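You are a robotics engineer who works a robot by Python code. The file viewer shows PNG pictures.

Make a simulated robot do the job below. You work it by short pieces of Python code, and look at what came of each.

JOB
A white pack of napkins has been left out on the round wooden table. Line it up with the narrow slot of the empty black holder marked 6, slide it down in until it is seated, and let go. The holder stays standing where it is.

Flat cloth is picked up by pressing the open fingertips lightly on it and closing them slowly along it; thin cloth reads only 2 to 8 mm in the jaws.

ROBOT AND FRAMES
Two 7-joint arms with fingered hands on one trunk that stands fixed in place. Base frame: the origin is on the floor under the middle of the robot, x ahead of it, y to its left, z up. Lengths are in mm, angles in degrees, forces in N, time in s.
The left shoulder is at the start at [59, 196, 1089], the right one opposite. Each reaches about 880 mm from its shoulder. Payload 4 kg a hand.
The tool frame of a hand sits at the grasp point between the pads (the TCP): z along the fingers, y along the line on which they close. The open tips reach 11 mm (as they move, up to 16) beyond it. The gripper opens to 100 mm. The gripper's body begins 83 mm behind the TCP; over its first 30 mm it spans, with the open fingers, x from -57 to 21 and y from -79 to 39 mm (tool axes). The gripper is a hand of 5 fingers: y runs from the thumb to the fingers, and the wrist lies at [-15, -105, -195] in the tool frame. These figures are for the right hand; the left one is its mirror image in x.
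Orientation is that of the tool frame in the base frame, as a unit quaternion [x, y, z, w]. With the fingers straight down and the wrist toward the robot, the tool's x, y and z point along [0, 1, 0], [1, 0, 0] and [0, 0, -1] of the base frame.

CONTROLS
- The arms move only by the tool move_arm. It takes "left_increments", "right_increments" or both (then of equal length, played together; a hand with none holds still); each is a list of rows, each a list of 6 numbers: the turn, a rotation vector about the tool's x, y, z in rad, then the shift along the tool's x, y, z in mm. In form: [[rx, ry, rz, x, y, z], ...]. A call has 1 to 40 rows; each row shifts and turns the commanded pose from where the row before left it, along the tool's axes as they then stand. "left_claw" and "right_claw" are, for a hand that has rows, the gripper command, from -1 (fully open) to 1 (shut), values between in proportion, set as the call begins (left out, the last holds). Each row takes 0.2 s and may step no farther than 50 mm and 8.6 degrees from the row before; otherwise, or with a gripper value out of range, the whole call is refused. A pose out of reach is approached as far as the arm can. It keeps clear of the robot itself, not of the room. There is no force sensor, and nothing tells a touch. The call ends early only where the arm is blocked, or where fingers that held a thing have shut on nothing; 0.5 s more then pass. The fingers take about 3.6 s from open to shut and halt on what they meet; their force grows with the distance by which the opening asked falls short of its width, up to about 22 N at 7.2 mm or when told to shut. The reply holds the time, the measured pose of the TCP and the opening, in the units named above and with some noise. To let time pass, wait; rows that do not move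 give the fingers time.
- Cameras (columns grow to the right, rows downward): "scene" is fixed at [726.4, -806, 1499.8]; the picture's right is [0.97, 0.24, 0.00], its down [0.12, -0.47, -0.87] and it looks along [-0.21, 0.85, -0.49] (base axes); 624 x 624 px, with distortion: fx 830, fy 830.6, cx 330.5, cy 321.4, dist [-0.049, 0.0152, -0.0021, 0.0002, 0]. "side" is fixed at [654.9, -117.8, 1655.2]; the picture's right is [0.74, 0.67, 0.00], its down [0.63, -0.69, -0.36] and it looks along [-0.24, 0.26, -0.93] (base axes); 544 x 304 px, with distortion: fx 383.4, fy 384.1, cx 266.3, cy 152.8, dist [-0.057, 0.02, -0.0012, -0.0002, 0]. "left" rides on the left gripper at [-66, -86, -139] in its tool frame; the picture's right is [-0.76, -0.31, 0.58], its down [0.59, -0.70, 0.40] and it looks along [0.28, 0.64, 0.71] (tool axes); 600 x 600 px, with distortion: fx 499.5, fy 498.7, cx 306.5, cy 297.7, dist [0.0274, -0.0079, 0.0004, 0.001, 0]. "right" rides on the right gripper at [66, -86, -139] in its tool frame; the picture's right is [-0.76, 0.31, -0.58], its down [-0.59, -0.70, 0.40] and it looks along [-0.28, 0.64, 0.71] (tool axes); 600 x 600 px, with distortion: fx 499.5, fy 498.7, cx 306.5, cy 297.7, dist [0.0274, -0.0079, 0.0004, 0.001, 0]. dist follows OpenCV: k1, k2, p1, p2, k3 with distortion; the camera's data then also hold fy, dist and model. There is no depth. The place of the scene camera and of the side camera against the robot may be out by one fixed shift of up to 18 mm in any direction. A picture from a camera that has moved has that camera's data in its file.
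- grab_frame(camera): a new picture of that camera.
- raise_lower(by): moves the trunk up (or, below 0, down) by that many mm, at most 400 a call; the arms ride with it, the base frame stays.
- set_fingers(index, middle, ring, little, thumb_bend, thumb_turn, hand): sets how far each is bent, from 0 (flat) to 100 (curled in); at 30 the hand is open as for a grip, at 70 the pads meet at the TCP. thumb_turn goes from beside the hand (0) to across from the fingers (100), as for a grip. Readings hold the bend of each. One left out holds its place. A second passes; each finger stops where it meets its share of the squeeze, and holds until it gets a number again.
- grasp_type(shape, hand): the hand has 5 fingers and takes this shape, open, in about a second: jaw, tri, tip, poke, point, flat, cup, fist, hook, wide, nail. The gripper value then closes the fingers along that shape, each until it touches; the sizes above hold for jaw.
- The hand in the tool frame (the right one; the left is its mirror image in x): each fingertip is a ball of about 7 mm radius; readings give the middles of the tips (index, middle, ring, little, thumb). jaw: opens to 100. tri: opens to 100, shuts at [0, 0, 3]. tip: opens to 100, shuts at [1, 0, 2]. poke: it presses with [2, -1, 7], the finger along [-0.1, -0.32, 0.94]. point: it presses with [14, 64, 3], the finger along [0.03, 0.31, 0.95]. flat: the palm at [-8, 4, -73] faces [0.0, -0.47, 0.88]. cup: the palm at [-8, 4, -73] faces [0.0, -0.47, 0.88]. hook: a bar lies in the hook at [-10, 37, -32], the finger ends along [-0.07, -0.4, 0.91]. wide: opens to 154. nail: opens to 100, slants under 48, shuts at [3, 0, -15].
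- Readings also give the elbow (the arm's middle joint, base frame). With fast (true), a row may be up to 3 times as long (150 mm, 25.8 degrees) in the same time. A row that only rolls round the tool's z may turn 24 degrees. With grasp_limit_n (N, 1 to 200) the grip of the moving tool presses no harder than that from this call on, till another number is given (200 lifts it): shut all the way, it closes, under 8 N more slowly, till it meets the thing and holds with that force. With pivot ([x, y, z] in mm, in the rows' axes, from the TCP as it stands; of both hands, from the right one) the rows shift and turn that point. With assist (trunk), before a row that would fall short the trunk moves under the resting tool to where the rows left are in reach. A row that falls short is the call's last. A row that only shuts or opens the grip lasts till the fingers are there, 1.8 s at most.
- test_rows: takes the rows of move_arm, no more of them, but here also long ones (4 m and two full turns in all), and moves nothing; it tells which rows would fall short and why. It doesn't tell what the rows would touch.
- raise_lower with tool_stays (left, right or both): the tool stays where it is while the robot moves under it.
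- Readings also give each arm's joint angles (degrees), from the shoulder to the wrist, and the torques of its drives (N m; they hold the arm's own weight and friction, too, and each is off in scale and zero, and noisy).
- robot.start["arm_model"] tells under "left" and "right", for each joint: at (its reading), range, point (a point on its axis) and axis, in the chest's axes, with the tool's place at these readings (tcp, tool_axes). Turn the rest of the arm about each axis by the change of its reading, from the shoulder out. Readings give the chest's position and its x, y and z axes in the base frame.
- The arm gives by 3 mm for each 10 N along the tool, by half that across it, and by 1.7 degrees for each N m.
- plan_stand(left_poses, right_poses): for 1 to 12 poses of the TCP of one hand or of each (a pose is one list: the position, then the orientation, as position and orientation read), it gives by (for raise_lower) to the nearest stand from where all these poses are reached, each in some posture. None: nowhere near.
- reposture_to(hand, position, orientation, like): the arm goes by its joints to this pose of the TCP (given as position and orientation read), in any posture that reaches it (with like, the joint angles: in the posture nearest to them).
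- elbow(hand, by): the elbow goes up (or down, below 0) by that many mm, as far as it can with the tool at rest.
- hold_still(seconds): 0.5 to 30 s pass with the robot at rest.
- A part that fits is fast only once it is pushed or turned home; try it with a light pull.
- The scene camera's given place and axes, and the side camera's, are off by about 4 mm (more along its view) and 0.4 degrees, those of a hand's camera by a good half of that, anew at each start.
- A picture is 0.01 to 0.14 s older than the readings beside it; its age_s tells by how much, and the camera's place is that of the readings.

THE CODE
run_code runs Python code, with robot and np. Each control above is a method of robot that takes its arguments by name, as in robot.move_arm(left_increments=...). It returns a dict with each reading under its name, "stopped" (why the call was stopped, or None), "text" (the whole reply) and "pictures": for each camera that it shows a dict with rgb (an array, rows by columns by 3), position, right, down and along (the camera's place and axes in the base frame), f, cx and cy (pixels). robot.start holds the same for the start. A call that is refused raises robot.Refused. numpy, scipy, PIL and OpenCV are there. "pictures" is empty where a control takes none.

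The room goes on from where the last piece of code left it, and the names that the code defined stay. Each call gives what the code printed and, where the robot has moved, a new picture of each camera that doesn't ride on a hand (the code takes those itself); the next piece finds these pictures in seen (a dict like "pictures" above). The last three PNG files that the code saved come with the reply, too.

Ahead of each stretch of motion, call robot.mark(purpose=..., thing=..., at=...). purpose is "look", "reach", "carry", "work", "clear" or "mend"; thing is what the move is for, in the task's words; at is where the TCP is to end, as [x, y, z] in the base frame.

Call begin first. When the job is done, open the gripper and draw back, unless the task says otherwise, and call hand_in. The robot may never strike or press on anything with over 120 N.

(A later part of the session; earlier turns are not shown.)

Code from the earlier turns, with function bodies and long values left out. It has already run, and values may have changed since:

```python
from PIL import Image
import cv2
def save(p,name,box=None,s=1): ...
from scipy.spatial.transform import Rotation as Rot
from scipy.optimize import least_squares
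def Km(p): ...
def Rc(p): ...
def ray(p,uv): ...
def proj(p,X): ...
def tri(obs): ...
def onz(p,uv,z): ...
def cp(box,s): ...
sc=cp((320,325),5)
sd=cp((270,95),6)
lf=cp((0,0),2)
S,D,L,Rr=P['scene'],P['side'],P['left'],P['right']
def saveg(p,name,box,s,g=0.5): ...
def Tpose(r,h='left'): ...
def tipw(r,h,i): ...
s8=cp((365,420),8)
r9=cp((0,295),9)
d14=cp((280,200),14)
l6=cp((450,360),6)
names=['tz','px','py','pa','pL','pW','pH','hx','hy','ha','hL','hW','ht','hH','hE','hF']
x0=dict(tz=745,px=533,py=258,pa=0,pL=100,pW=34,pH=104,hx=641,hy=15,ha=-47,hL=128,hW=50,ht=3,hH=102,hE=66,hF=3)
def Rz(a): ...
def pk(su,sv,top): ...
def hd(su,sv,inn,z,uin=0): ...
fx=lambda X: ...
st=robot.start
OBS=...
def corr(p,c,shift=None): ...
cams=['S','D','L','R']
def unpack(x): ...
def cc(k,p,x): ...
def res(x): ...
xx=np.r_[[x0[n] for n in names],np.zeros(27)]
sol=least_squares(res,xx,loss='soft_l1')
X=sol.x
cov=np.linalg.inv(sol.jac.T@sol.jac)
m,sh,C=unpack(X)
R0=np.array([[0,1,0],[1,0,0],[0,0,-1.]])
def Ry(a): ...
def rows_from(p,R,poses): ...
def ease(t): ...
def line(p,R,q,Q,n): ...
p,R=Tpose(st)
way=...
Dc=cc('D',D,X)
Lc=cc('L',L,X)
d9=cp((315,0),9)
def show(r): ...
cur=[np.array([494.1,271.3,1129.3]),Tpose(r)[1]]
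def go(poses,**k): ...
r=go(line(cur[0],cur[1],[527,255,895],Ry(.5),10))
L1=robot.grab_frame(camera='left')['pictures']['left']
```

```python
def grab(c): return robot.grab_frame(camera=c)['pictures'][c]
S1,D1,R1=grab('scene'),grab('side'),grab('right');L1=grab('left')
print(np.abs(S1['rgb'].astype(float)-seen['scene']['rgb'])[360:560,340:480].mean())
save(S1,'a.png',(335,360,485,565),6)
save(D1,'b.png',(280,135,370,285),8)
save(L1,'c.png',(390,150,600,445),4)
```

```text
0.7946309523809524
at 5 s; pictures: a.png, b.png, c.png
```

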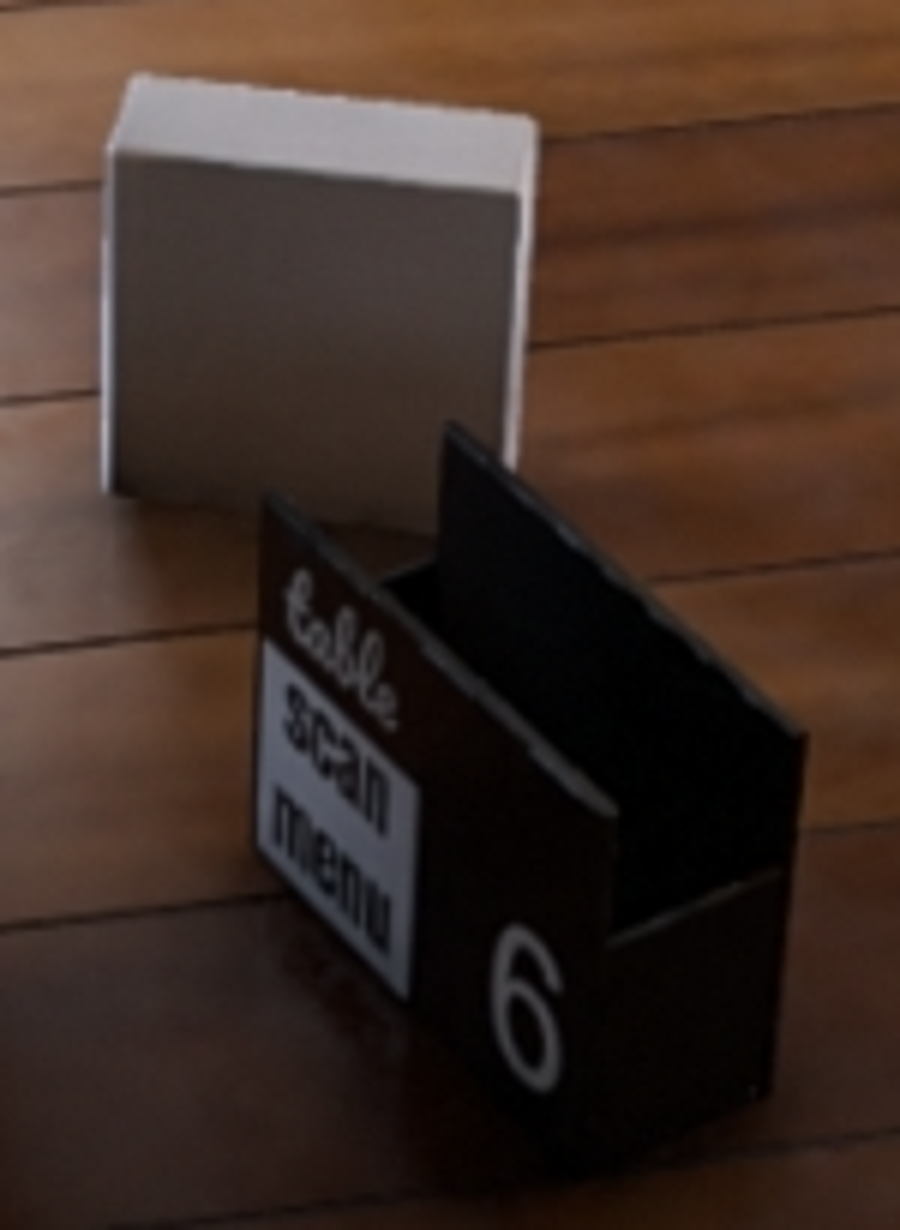

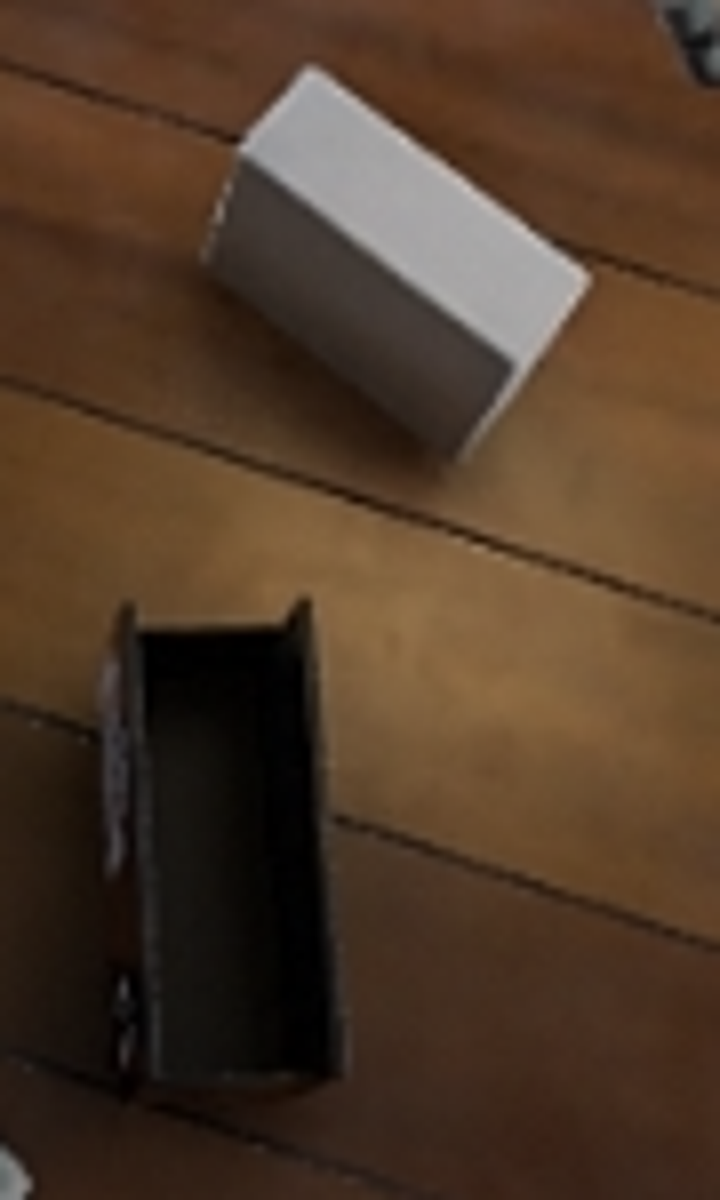

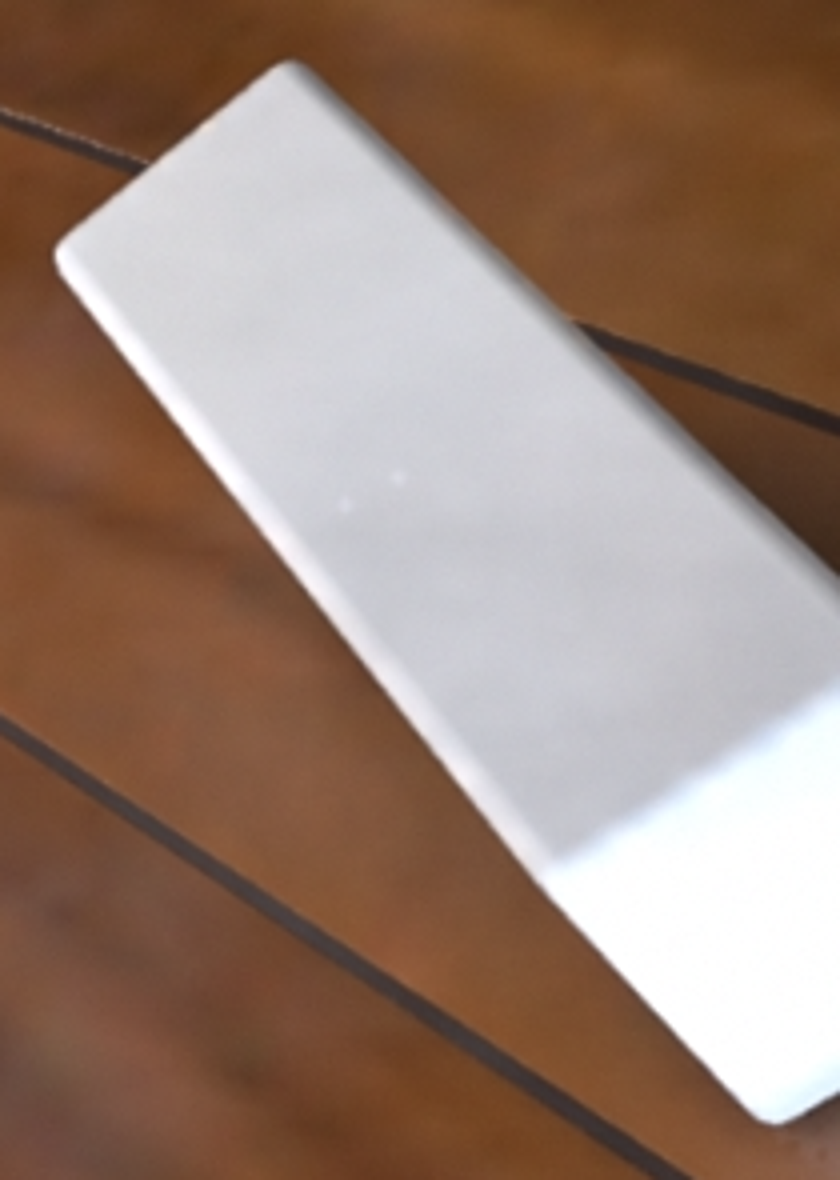

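```python
old=dict(m);tail=X[len(names):]
names+=['qx','qy','qa'];old.update(qx=560,qy=180,qa=0)
def qk(su,sv,top): return lambda m:np.array([m['qx'],m['qy'],m['tz']])+Rz(m['qa'])@[su*m['pL']/2,sv*m['pW']/2,top*m['pH']]
a=cp((335,360),6);b=cp((280,135),8);c=cp((390,150),4)
OBS+=[('S',S,qk(-1,-1,1),a(108,149),.6),('S',S,qk(1,-1,1),a(522,194),.6),('S',S,qk(1,1,1),a(541,118),.6),('S',S,qk(-1,1,1),a(132,73),.6),('S',S,qk(-1,-1,0),a(102,495),.6),
('D',D,qk(-1,-1,1),b(239,151),.5),('D',D,qk(1,-1,1),b(518,366),.5),('D',D,qk(1,1,1),b(595,278),.5),('D',D,qk(-1,1,1),b(310,62),.5),('D',D,qk(-1,-1,0),b(200,264),.6),('D',D,qk(1,-1,0),b(455,467),.6),
('L',L1,qk(1,-1,1),c(291,55),1),('L',L1,qk(1,1,1),c(50,253),1),('L',L1,qk(-1,1,1),c(540,876),1.2),('L',L1,qk(-1,1,0),c(769,1131),1)]
def fit(xx):
    global X,m,sh,C
    sol=least_squares(res,xx,loss='soft_l1');X=sol.x
    cov=np.linalg.inv(sol.jac.T@sol.jac);m,sh,C=unpack(X)
    print(', '.join(f"{n} {m[n]:.1f}+-{cov[i,i]**.5:.1f}" for i,n in enumerate(names)))
    print(sh,C);print(res(X)[:2*len(OBS)].reshape(-1,2).T[:,-20:])
fit(np.r_[[old[n] for n in names],tail])
```

```text
tz 751.4+-2.4, px 527.3+-1.2, py 256.8+-1.6, pa 0.6+-0.4, pL 98.3+-0.6, pW 34.5+-0.5, pH 102.7+-0.9, hx 633.7+-1.2, hy 16.0+-1.5, ha -46.0+-0.3, hL 123.6+-0.9, hW 51.1+-0.6, ht 3.4+-0.4, hH 98.9+-1.1, hE 63.2+-1.2, hF 1.0+-3.6, qx 561.1+-1.2, qy 180.5+-1.3, qa 1.7+-0.3
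[-9.74 -8.79  6.78] {'S': array([-0.58, -0.71,  0.57, -0.15, -0.11, -0.24]), 'D': array([-0.46,  0.76, -0.51,  0.16,  0.07, -0.  ]), 'L': array([-0.4 ,  0.3 , -2.68, -0.15,  0.21,  0.06]), 'R': array([-0.26,  0.03,  0.2 , -0.01,  0.06, -0.01])}
[[ 0.22  0.4  -0.52 -0.01  0.24  0.12 -0.72 -1.55  0.59  0.58 -0.27  0.06
  -0.78  0.72  0.79 -0.09 -0.55  0.09  0.58 -0.37]
 [-0.63  0.05 -0.17 -0.24  0.05  0.17  0.41 -0.16  0.21  0.15 -0.22  0.49
  -0.23  0.45  0.37 -0.65  0.38 -0.84  1.99 -0.84]]
at 5 s; pictures: none, as the robot has not moved
```

```python
robot.mark(purpose='reach',thing='white pack of napkins',at=[561,178.5,841])
r=go(line(cur[0],cur[1],[561.4,178,875],Ry(1.7),6));r2=r
L2=grab('left')
def box_edges(c,R,l,w,h):
    V=[np.array(c)+R@[su*l/2,sv*w/2,t*h] for t in(0,1) for su,sv in[(-1,-1),(1,-1),(1,1),(-1,1)]]
    return [(V[i],V[j]) for i,j in[(0,1),(1,2),(2,3),(3,0),(4,5),(5,6),(6,7),(7,4),(0,4),(1,5),(2,6),(3,7)]]
def overlay(k,p,name,box,s,sets,g=1):
    q=cc(k,p,X)
    im=Image.fromarray((255*(np.asarray(p['rgb'])/255.)**g).astype(np.uint8)).crop(box);im=np.array(im.resize((im.width*s,im.height*s),Image.BICUBIC))
    for E,col in sets:
        for A,B in E:
            uv=(proj(q,np.linspace(A,B,8))-box[:2]+.5)*s-.5
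            cv2.polylines(im,[np.round(uv).astype(np.int32)],False,col,1,cv2.LINE_AA)
    Image.fromarray(im).save(name)
E=box_edges([m['qx'],m['qy'],m['tz']],Rz(m['qa']),m['pL'],m['pW'],m['pH'])
overlay('L',L2,'a.png',(200,180,600,600),3,[(E,(0,255,0))])
```

```text
None 6.4
p [561.7 177.1 875.6] rot [ 0.08 -0.08  1.46]
left_gripper_width 126.5
left_bend [18.0, 18.0, 5.0, 4.0, 18.0, 100.0]
left_fingertips [[-7.4, 72.3, -7.4], [10.8, 77.3, -2.0], [30.9, 87.3, -21.6], [52.5, 69.9, -35.0], [0.8, -68.5, 0.7]]
left_joint angles [68.6, 49.6, -57.4, 117.4, 45.4, -87.7, 58.0]
left_joint torques [15.08, 3.69, 6.88, 2.21, -0.97, 0.51, -0.06]
right_position [600.4, -119.3, 1121.1]
chest position [39.1, -0.2, 1092.0]
at 6 s; pictures: scene, side, a.png
```

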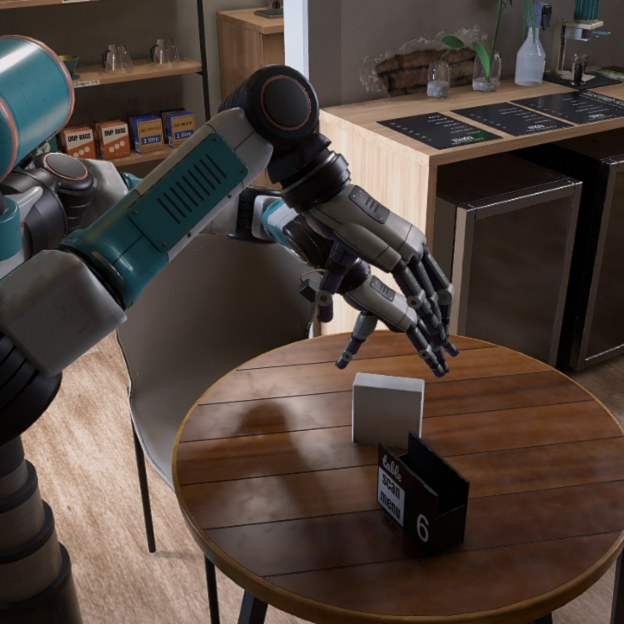

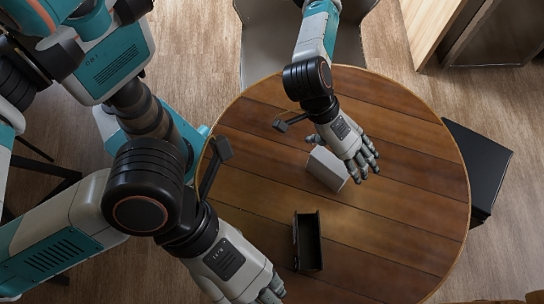

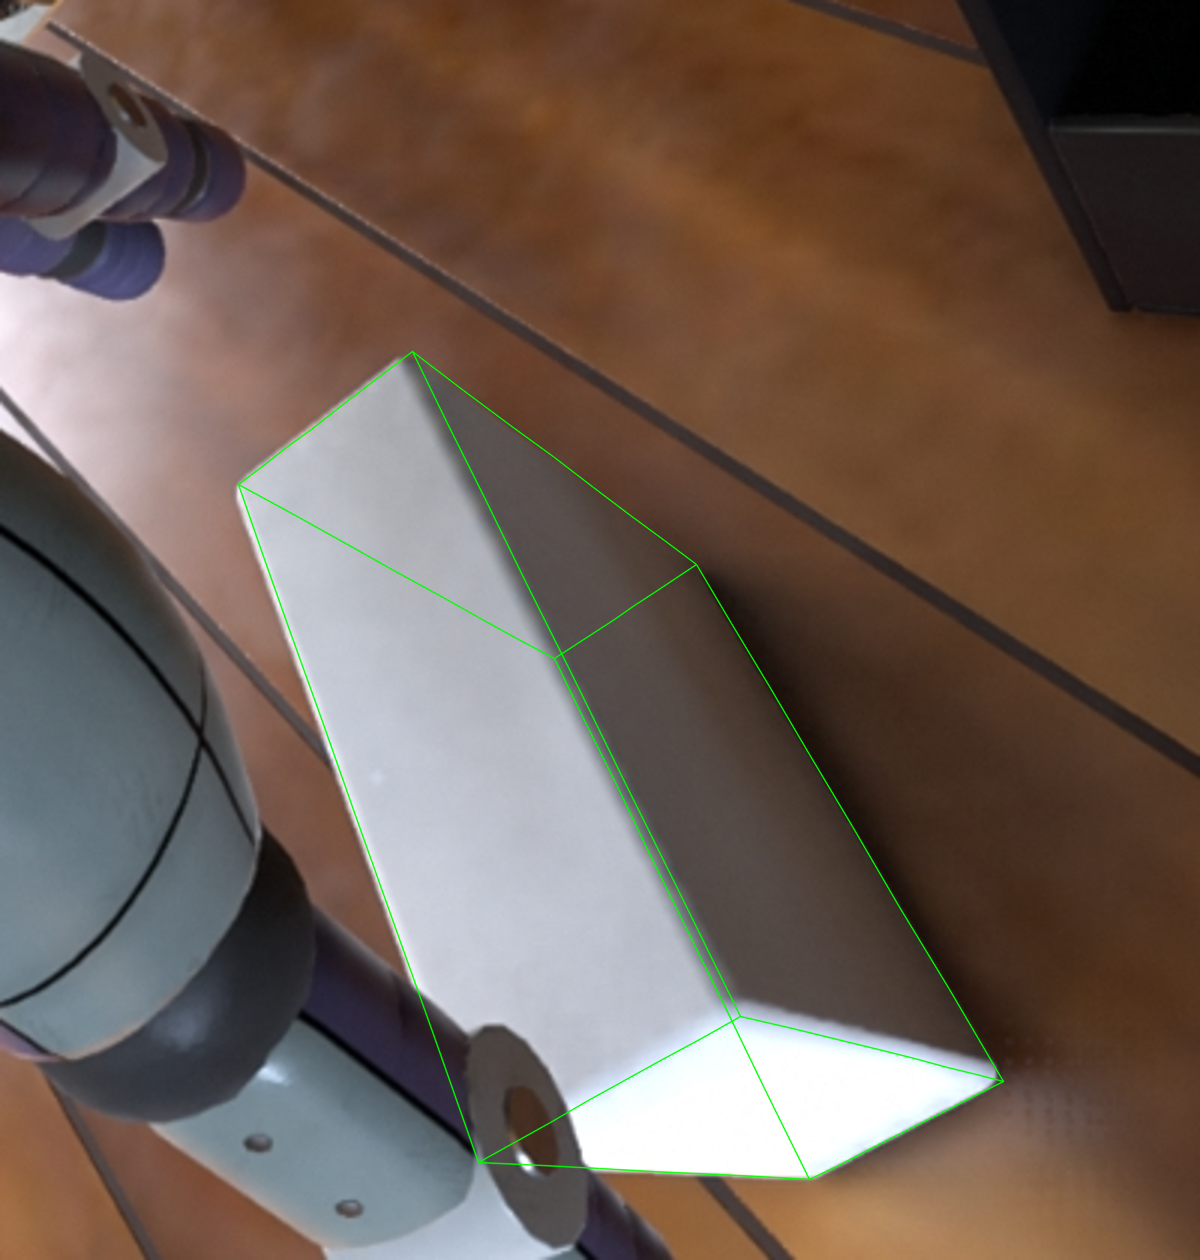

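```python
r=go(line(cur[0],cur[1],[561.2,179.2,839.5],Ry(1.8),4))
r=robot.set_fingers(index=42,middle=42,thumb_bend=42,hand='left');show(r);r3=r
L3=grab('left')
overlay('L',L3,'a.png',(200,180,600,600),3,[(E,(0,255,0))])
overlay('S',grab('scene'),'b.png',(320,310,480,460),6,[(E,(0,255,0))],.7)
```

```text
None 7.7
p [560.7 179.7 841. ] rot [ 0.08 -0.08  1.46]
left_gripper_width 126.5
left_bend [18.0, 18.0, 5.0, 4.0, 19.0, 100.0]
left_fingertips [[-7.4, 72.3, -7.4], [10.8, 77.3, -2.0], [30.9, 87.3, -21.6], [52.5, 69.9, -35.0], [0.8, -68.5, 0.7]]
left_joint angles [64.6, 50.1, -58.8, 116.7, 41.6, -83.7, 58.4]
left_joint torques [15.36, 3.86, 7.21, 2.17, -0.88, 0.35, -0.12]
right_position [600.5, -119.4, 1121.1]
chest position [39.2, -0.3, 1092.0]
None 8.8
p [560.  179.4 841.6] rot [ 0.16 -0.16  1.46]
left_gripper_width 106.7
left_bend [30.0, 35.0, 5.0, 4.0, 10.0, 100.0]
left_fingertips [[-6.9, 55.9, 0.2], [12.1, 50.4, 6.4], [30.9, 87.3, -21.6], [52.5, 69.9, -35.0], [0.6, -65.2, 2.3]]
left_joint angles [64.6, 50.1, -58.8, 116.7, 41.6, -83.8, 58.4]
left_joint torques [13.73, 4.21, 5.95, 2.21, -0.11, 0.15, -0.16]
right_position [600.3, -119.4, 1121.1]
chest position [39.1, -0.3, 1092.0]
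at 9 s; pictures: scene, side, a.png, b.png
```

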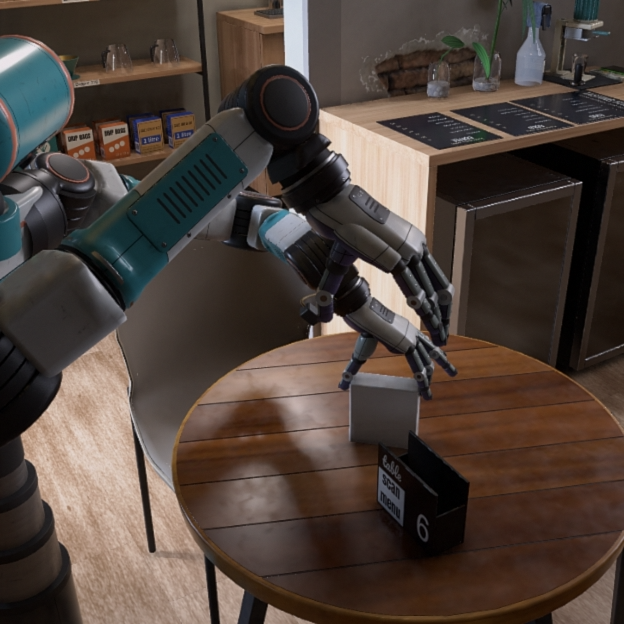

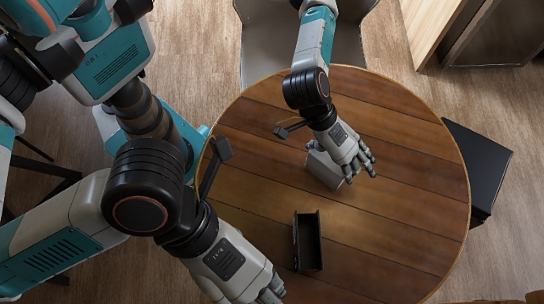

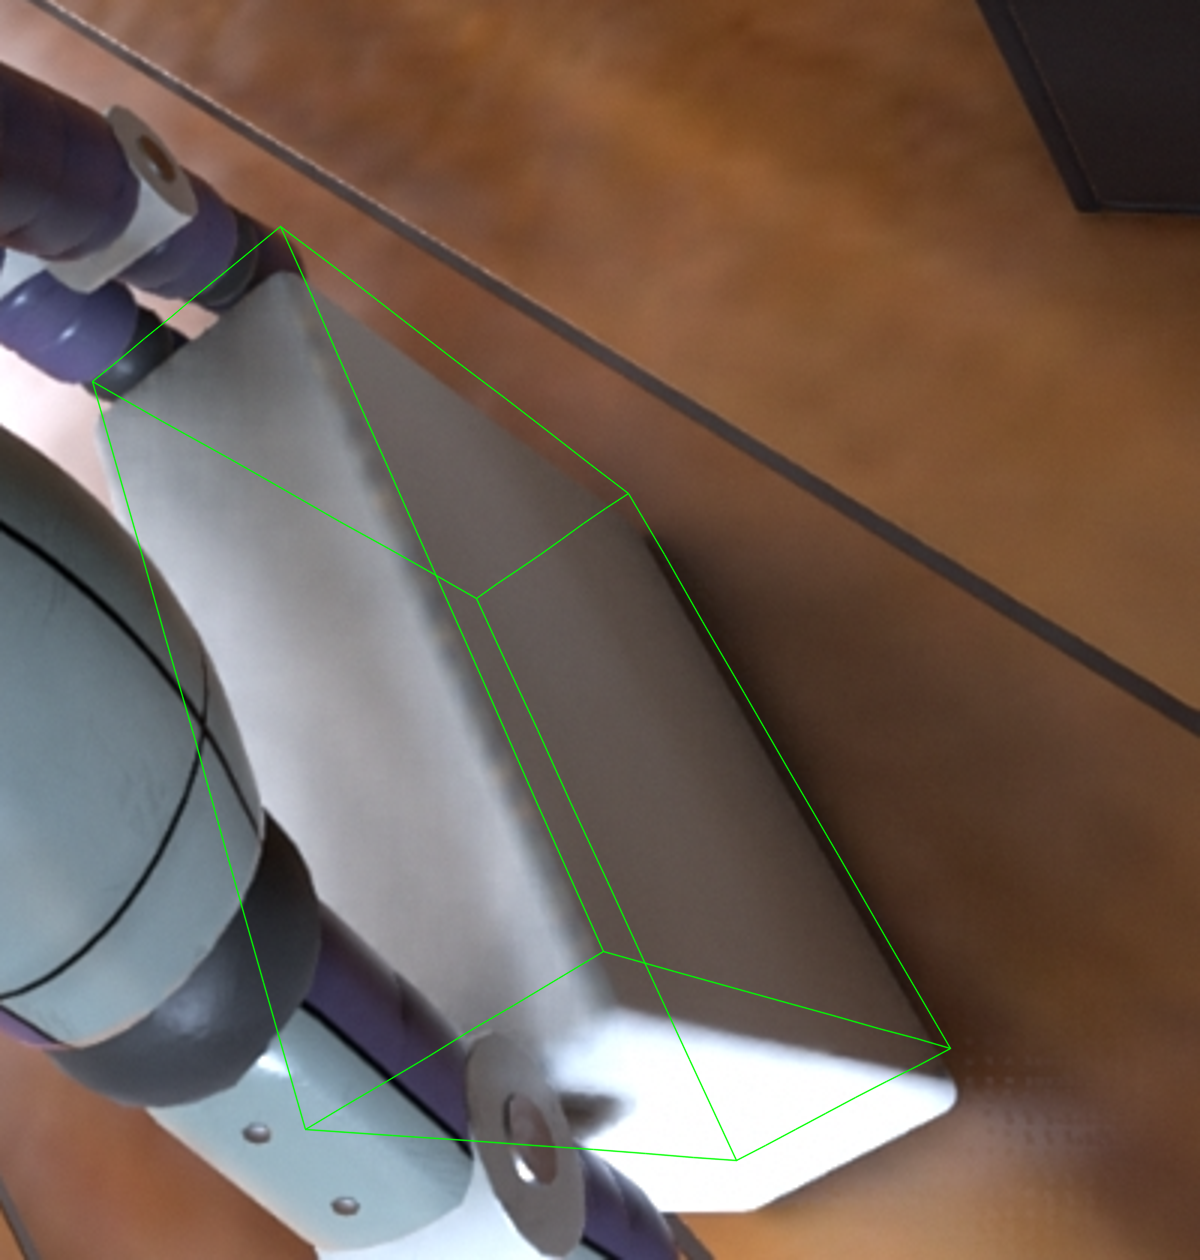

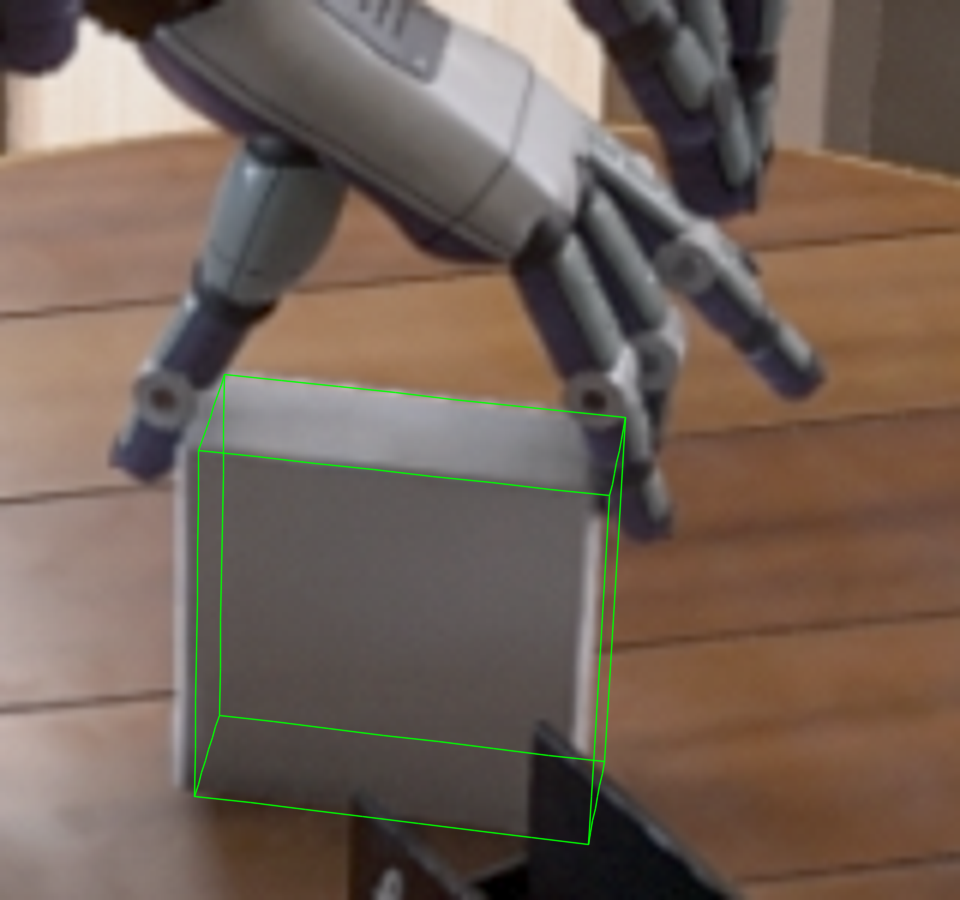

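```python
robot.mark(purpose='carry',thing='white pack of napkins',at=[636,11,844])
r=go(line(cur[0],cur[1],cur[0]+[0,0,14],cur[1],4));r4=r
L4=grab('left')
save(L4,'a.png',(200,180,600,600),3)
overlay('S',grab('scene'),'b.png',(320,310,480,460),6,[(E,(0,255,0))],.7)
```

```text
None 9.9
p [561.  178.4 855.1] rot [0.   0.   1.46]
left_gripper_width 103.4
left_bend [36.0, 37.0, 5.0, 4.0, 8.0, 100.0]
left_fingertips [[-6.6, 51.4, 0.9], [12.0, 46.8, 5.9], [30.9, 87.3, -21.6], [52.5, 69.9, -35.0], [1.0, -67.3, 1.4]]
left_joint angles [65.9, 49.9, -57.9, 117.0, 43.0, -85.3, 58.0]
left_joint torques [15.79, 3.58, 7.03, 2.42, -0.91, 0.44, -0.08]
right_position [600.4, -119.4, 1121.2]
chest position [39.1, -0.2, 1092.0]
at 10 s; pictures: scene, side, a.png, b.png
```

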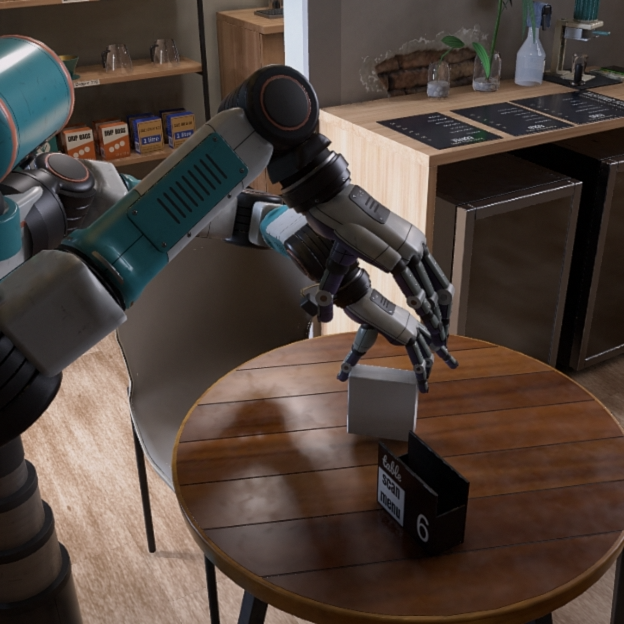

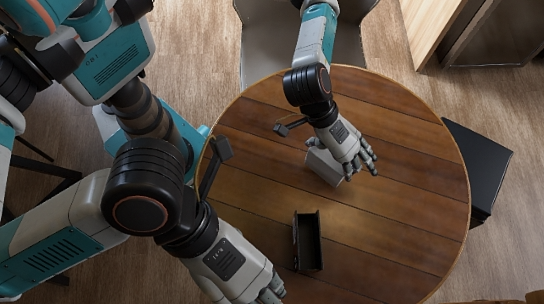

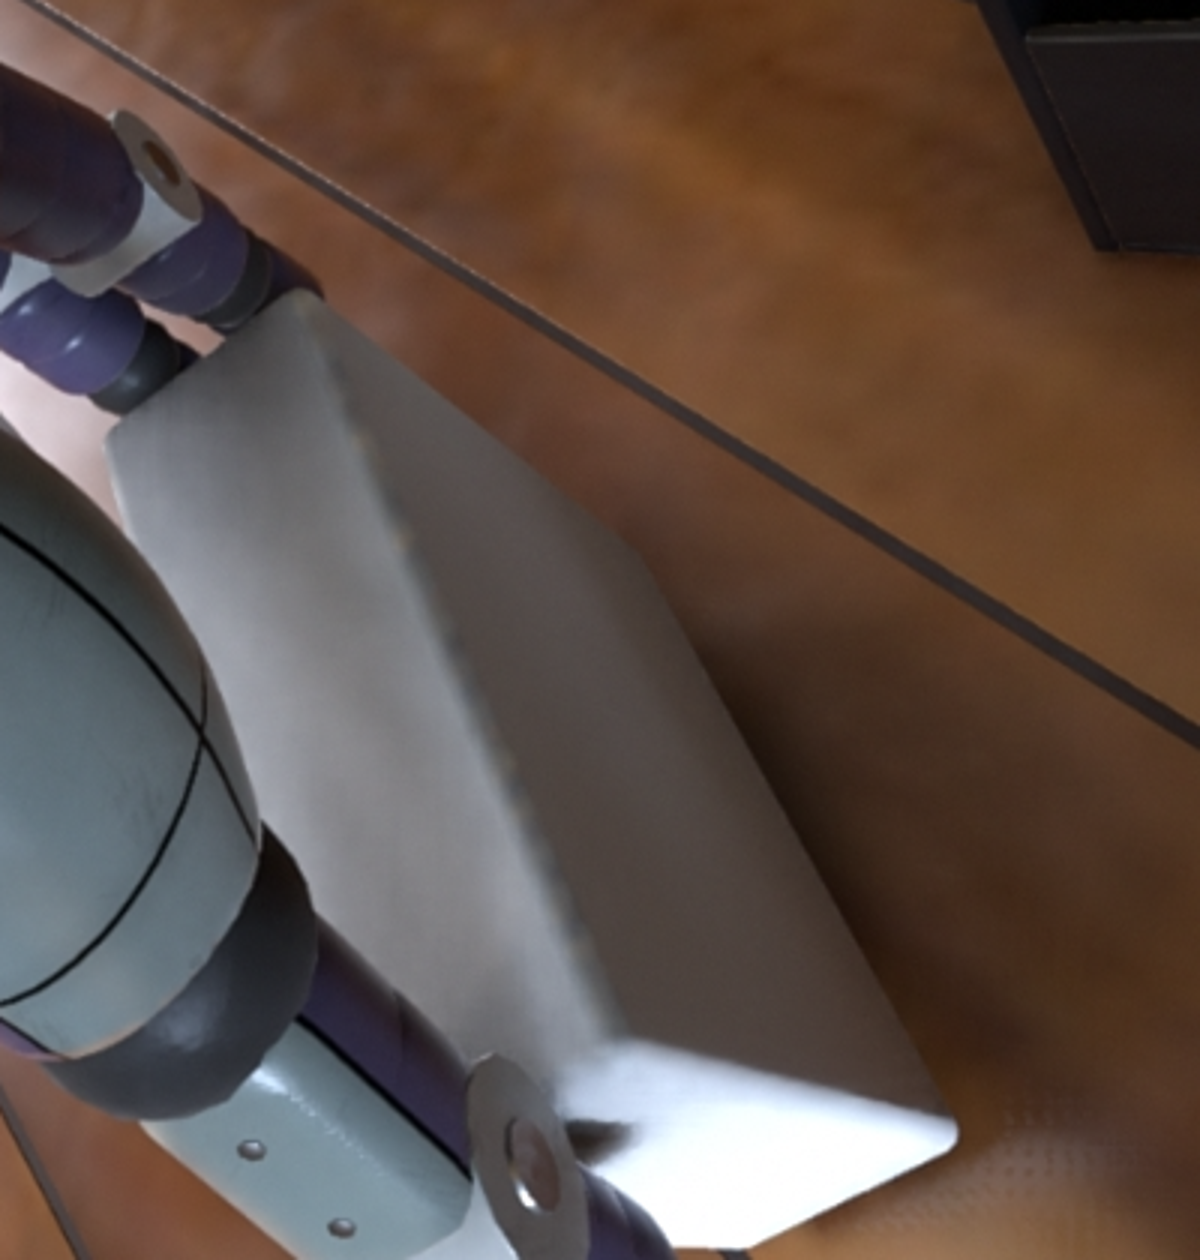

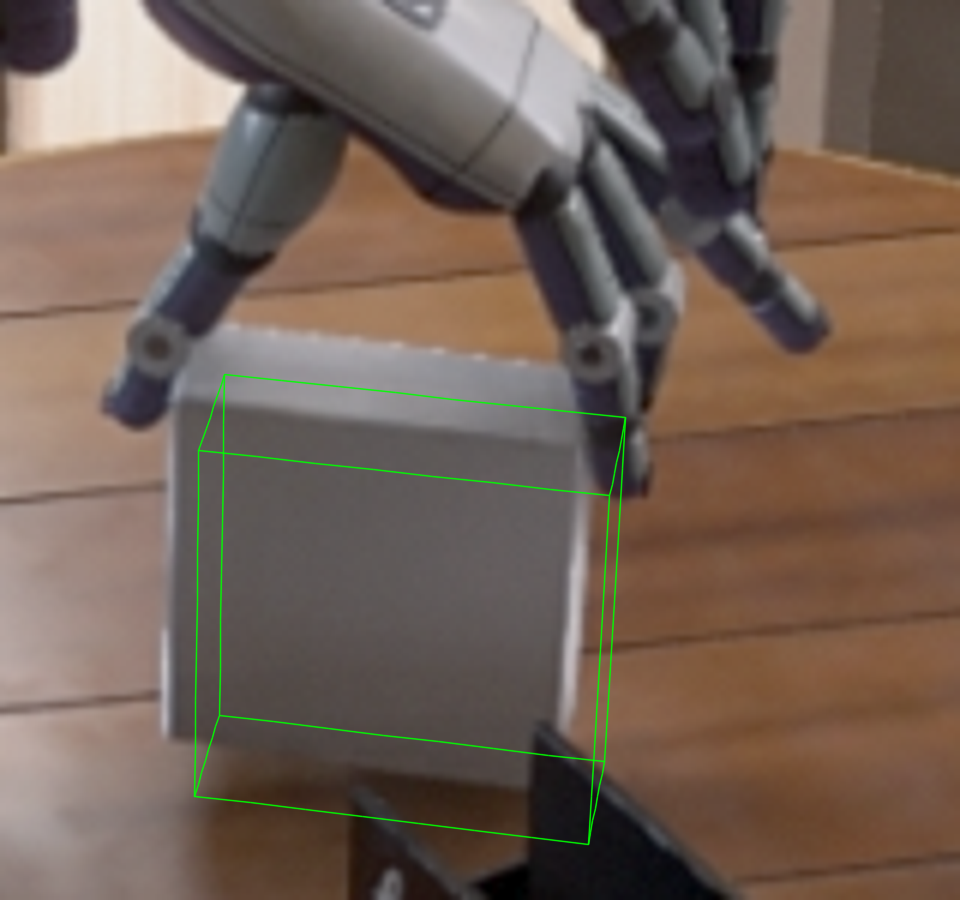

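```python
from scipy.ndimage import map_coordinates, gaussian_filter
c3=cp((200,180),3)
OBS+=[('L',L2,qk(1,-1,1),c3(406,351),1),('L',L2,qk(1,1,1),c3(232,485),1),('L',L2,qk(1,-1,0),c3(694,565),1.2),('L',L2,qk(-1,-1,1),c3(728,1000),1.5),('L',L2,qk(-1,-1,0),c3(1003,1081),1),('L',L2,qk(-1,1,0),c3(809,1181),1),
 ('L',L2,hd(-1,1,0,None),c3(1113,311),1),('L',L2,hd(-1,1,1,'hE'),c3(1053,130),1),('L',L3,hd(-1,1,0,None),c3(1078,211),1),('L',L4,hd(-1,1,0,None),c3(1094,251),1),('L',L4,hd(-1,1,1,'hE'),c3(1028,42),1)]
fit(X)
def inhand(obs,r,x0=(2,-8,-12,0,0,0)):
    # pack frame: origin top centre, axes as base axes when hand is at R0
    p,R=Tpose(r)
    def W(x,s): return p+R@(x[:3]+Rot.from_rotvec(np.radians(x[3:])).as_matrix()@R0.T@[s[0]*m['pL']/2,s[1]*m['pW']/2,(s[2]-1)*m['pH']])
    f=lambda x:np.concatenate([(proj(cc(k,pic,X),W(x,s))[0]-uv)/sg for k,pic,s,uv,sg in obs])
    so=least_squares(f,np.array(x0,float));print('in hand',so.x,'res',so.fun);return so.x
s6=cp((320,310),6)
h3=inhand([('L',L3,(1,-1,1),c3(288,265),1),('L',L3,(1,1,1),c3(93,415),1),('L',L3,(1,-1,0),c3(634,522),1.5),('L',L3,(-1,-1,1),c3(612,1008),2),('L',L3,(-1,-1,0),c3(965,1098),1),('L',L3,(-1,1,0),c3(748,1213),1)],r3)
h4=inhand([('L',L4,(1,-1,1),c3(303,285),1),('L',L4,(1,1,1),c3(101,432),1),('L',L4,(1,-1,0),c3(636,550),1.5),('L',L4,(-1,-1,1),c3(622,1040),2),('L',L4,(-1,-1,0),c3(967,1137),1),('L',L4,(-1,1,0),c3(748,1249),1),('S',S,(-1,-1,0),s6(162,738),.6),('S',S,(-1,-1,1),s6(172,398),.8)],r4)
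```

```text
tz 752.1+-2.0, px 527.5+-1.2, py 256.5+-1.5, pa 0.6+-0.4, pL 98.0+-0.4, pW 34.3+-0.3, pH 102.9+-0.7, hx 633.7+-1.1, hy 16.6+-1.3, ha -46.0+-0.3, hL 123.6+-0.8, hW 51.2+-0.6, ht 3.5+-0.3, hH 98.6+-0.8, hE 62.9+-0.8, hF 0.8+-3.4, qx 561.0+-1.1, qy 180.4+-1.3, qa 1.9+-0.2
[-10.01  -7.73   5.94] {'S': array([-0.61, -0.67,  0.41, -0.18, -0.12, -0.18]), 'D': array([-0.38,  0.69, -0.35,  0.19,  0.08,  0.03]), 'L': array([ 0.14,  0.29, -2.95, -0.19,  0.31,  0.11]), 'R': array([-0.48, -0.27, -0.04, -0.03,  0.08, -0.02])}
[[ 0.06 -0.89  0.45  0.64 -0.14 -1.65 -0.72  0.19 -0.11  0.33  0.52 -0.05
   1.5  -0.46 -0.21 -0.45 -2.62 -0.18  3.54  0.94]
 [ 0.37 -0.39  0.54  0.54 -0.7   0.21 -0.93  1.21 -0.94  0.05 -0.15  0.14
   2.84 -0.28 -0.49  1.43  1.44 -1.01 -0.28 -0.83]]
in hand [  2.1   -3.89 -12.43   0.75   0.13  -0.55] res [-0.84 -1.13  0.64  0.63  0.44  1.34  0.29  0.36 -0.07  0.18 -0.14 -0.62]
in hand [  4.21  -6.24 -12.12   1.37   1.3   -0.37] res [-1.34 -1.12  0.96  0.61  0.87  1.16  0.81  0.42  0.1   0.07 -0.6  -0.26
  0.26  0.35  0.54 -0.5 ]
at 10 s; pictures: none, as the robot has not moved
```

```python
def target(h,zbottom,dxy=(0,0)):
    Q=Rz(m['ha'])@R0@Rot.from_rotvec(np.radians(h[3:])).as_matrix().T
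    return np.array([m['hx']+dxy[0],m['hy']+dxy[1],zbottom+m['pH']])-Q@h[:3],Q
rim=m['tz']+m['hH']
q,Q=target(h4,rim+20);print(q)
p0,Rs=cur
B=[p0,p0+[0,0,135],q+[-25,55,12],q];n=16;poses=[]
w=Rot.from_matrix(Rs.T@Q).as_rotvec()
for i in range(1,n+1):
    t=ease(i/n);pt=(1-t)**3*B[0]+3*t*(1-t)**2*B[1]+3*t*t*(1-t)*B[2]+t**3*B[3]
    poses.append((pt,Rs@Rot.from_rotvec(w*t**1.3).as_matrix()))
G=np.array([[sx*17,sy,91] for sx in(-1,1) for sy in np.linspace(-56,43,8)])
for pt,Rt in poses:
    Wp=(pt+G@Rt.T-[m['hx'],m['hy'],0])@Rz(m['ha'])
    d=np.c_[np.maximum(np.abs(Wp[:,:2])-[62,26],0),np.maximum(Wp[:,2]-rim,0)]
    print(round(np.linalg.norm(d,axis=1).min()),end=' ');assert np.linalg.norm(d,axis=1).min()>15
r=go(poses);r5=r
L5,S5,D5,R5=grab('left'),grab('scene'),grab('side'),grab('right')
def packE(h,r):
    p,R=Tpose(r);Rp=R@Rot.from_rotvec(np.radians(h[3:])).as_matrix()@R0.T
    return box_edges(p+R@h[:3]-Rp[:,2]*m['pH'],Rp,m['pL'],m['pW'],m['pH'])
def holdE(): return box_edges([m['hx'],m['hy'],m['tz']],Rz(m['ha']),m['hL'],m['hW']-2*m['ht'],m['hH'])
sets=[(packE(h4,r5),(0,255,0)),(holdE(),(255,0,0))]
overlay('L',L5,'a.png',(200,180,600,600),3,sets,.7)
overlay('S',S5,'b.png',(340,300,500,565),5,sets,.6)
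overlay('R',R5,'c.png',(0,220,160,460),5,sets,.7)
```

```text
[634.95   8.82 961.78]
84 83 80 73 62 47 32 23 26 28 26 25 22 20 19 18 None 13.6
p [634.5   7.9 962.7] rot [ -1.92  -0.75 -46.41]
left_gripper_width 103.4
left_bend [36.0, 37.0, 5.0, 4.0, 8.0, 100.0]
left_fingertips [[-6.6, 51.4, 0.9], [12.0, 46.8, 5.9], [30.9, 87.3, -21.6], [52.5, 69.9, -35.0], [1.0, -67.3, 1.4]]
left_joint angles [82.7, 24.2, -55.5, 85.5, 69.5, -78.0, 6.7]
left_joint torques [20.13, 0.83, 6.7, 2.33, -0.21, 0.67, -0.08]
right_position [600.5, -119.4, 1121.0]
chest position [39.3, -0.3, 1091.8]
at 14 s; pictures: scene, side, a.png, b.png, c.png
```

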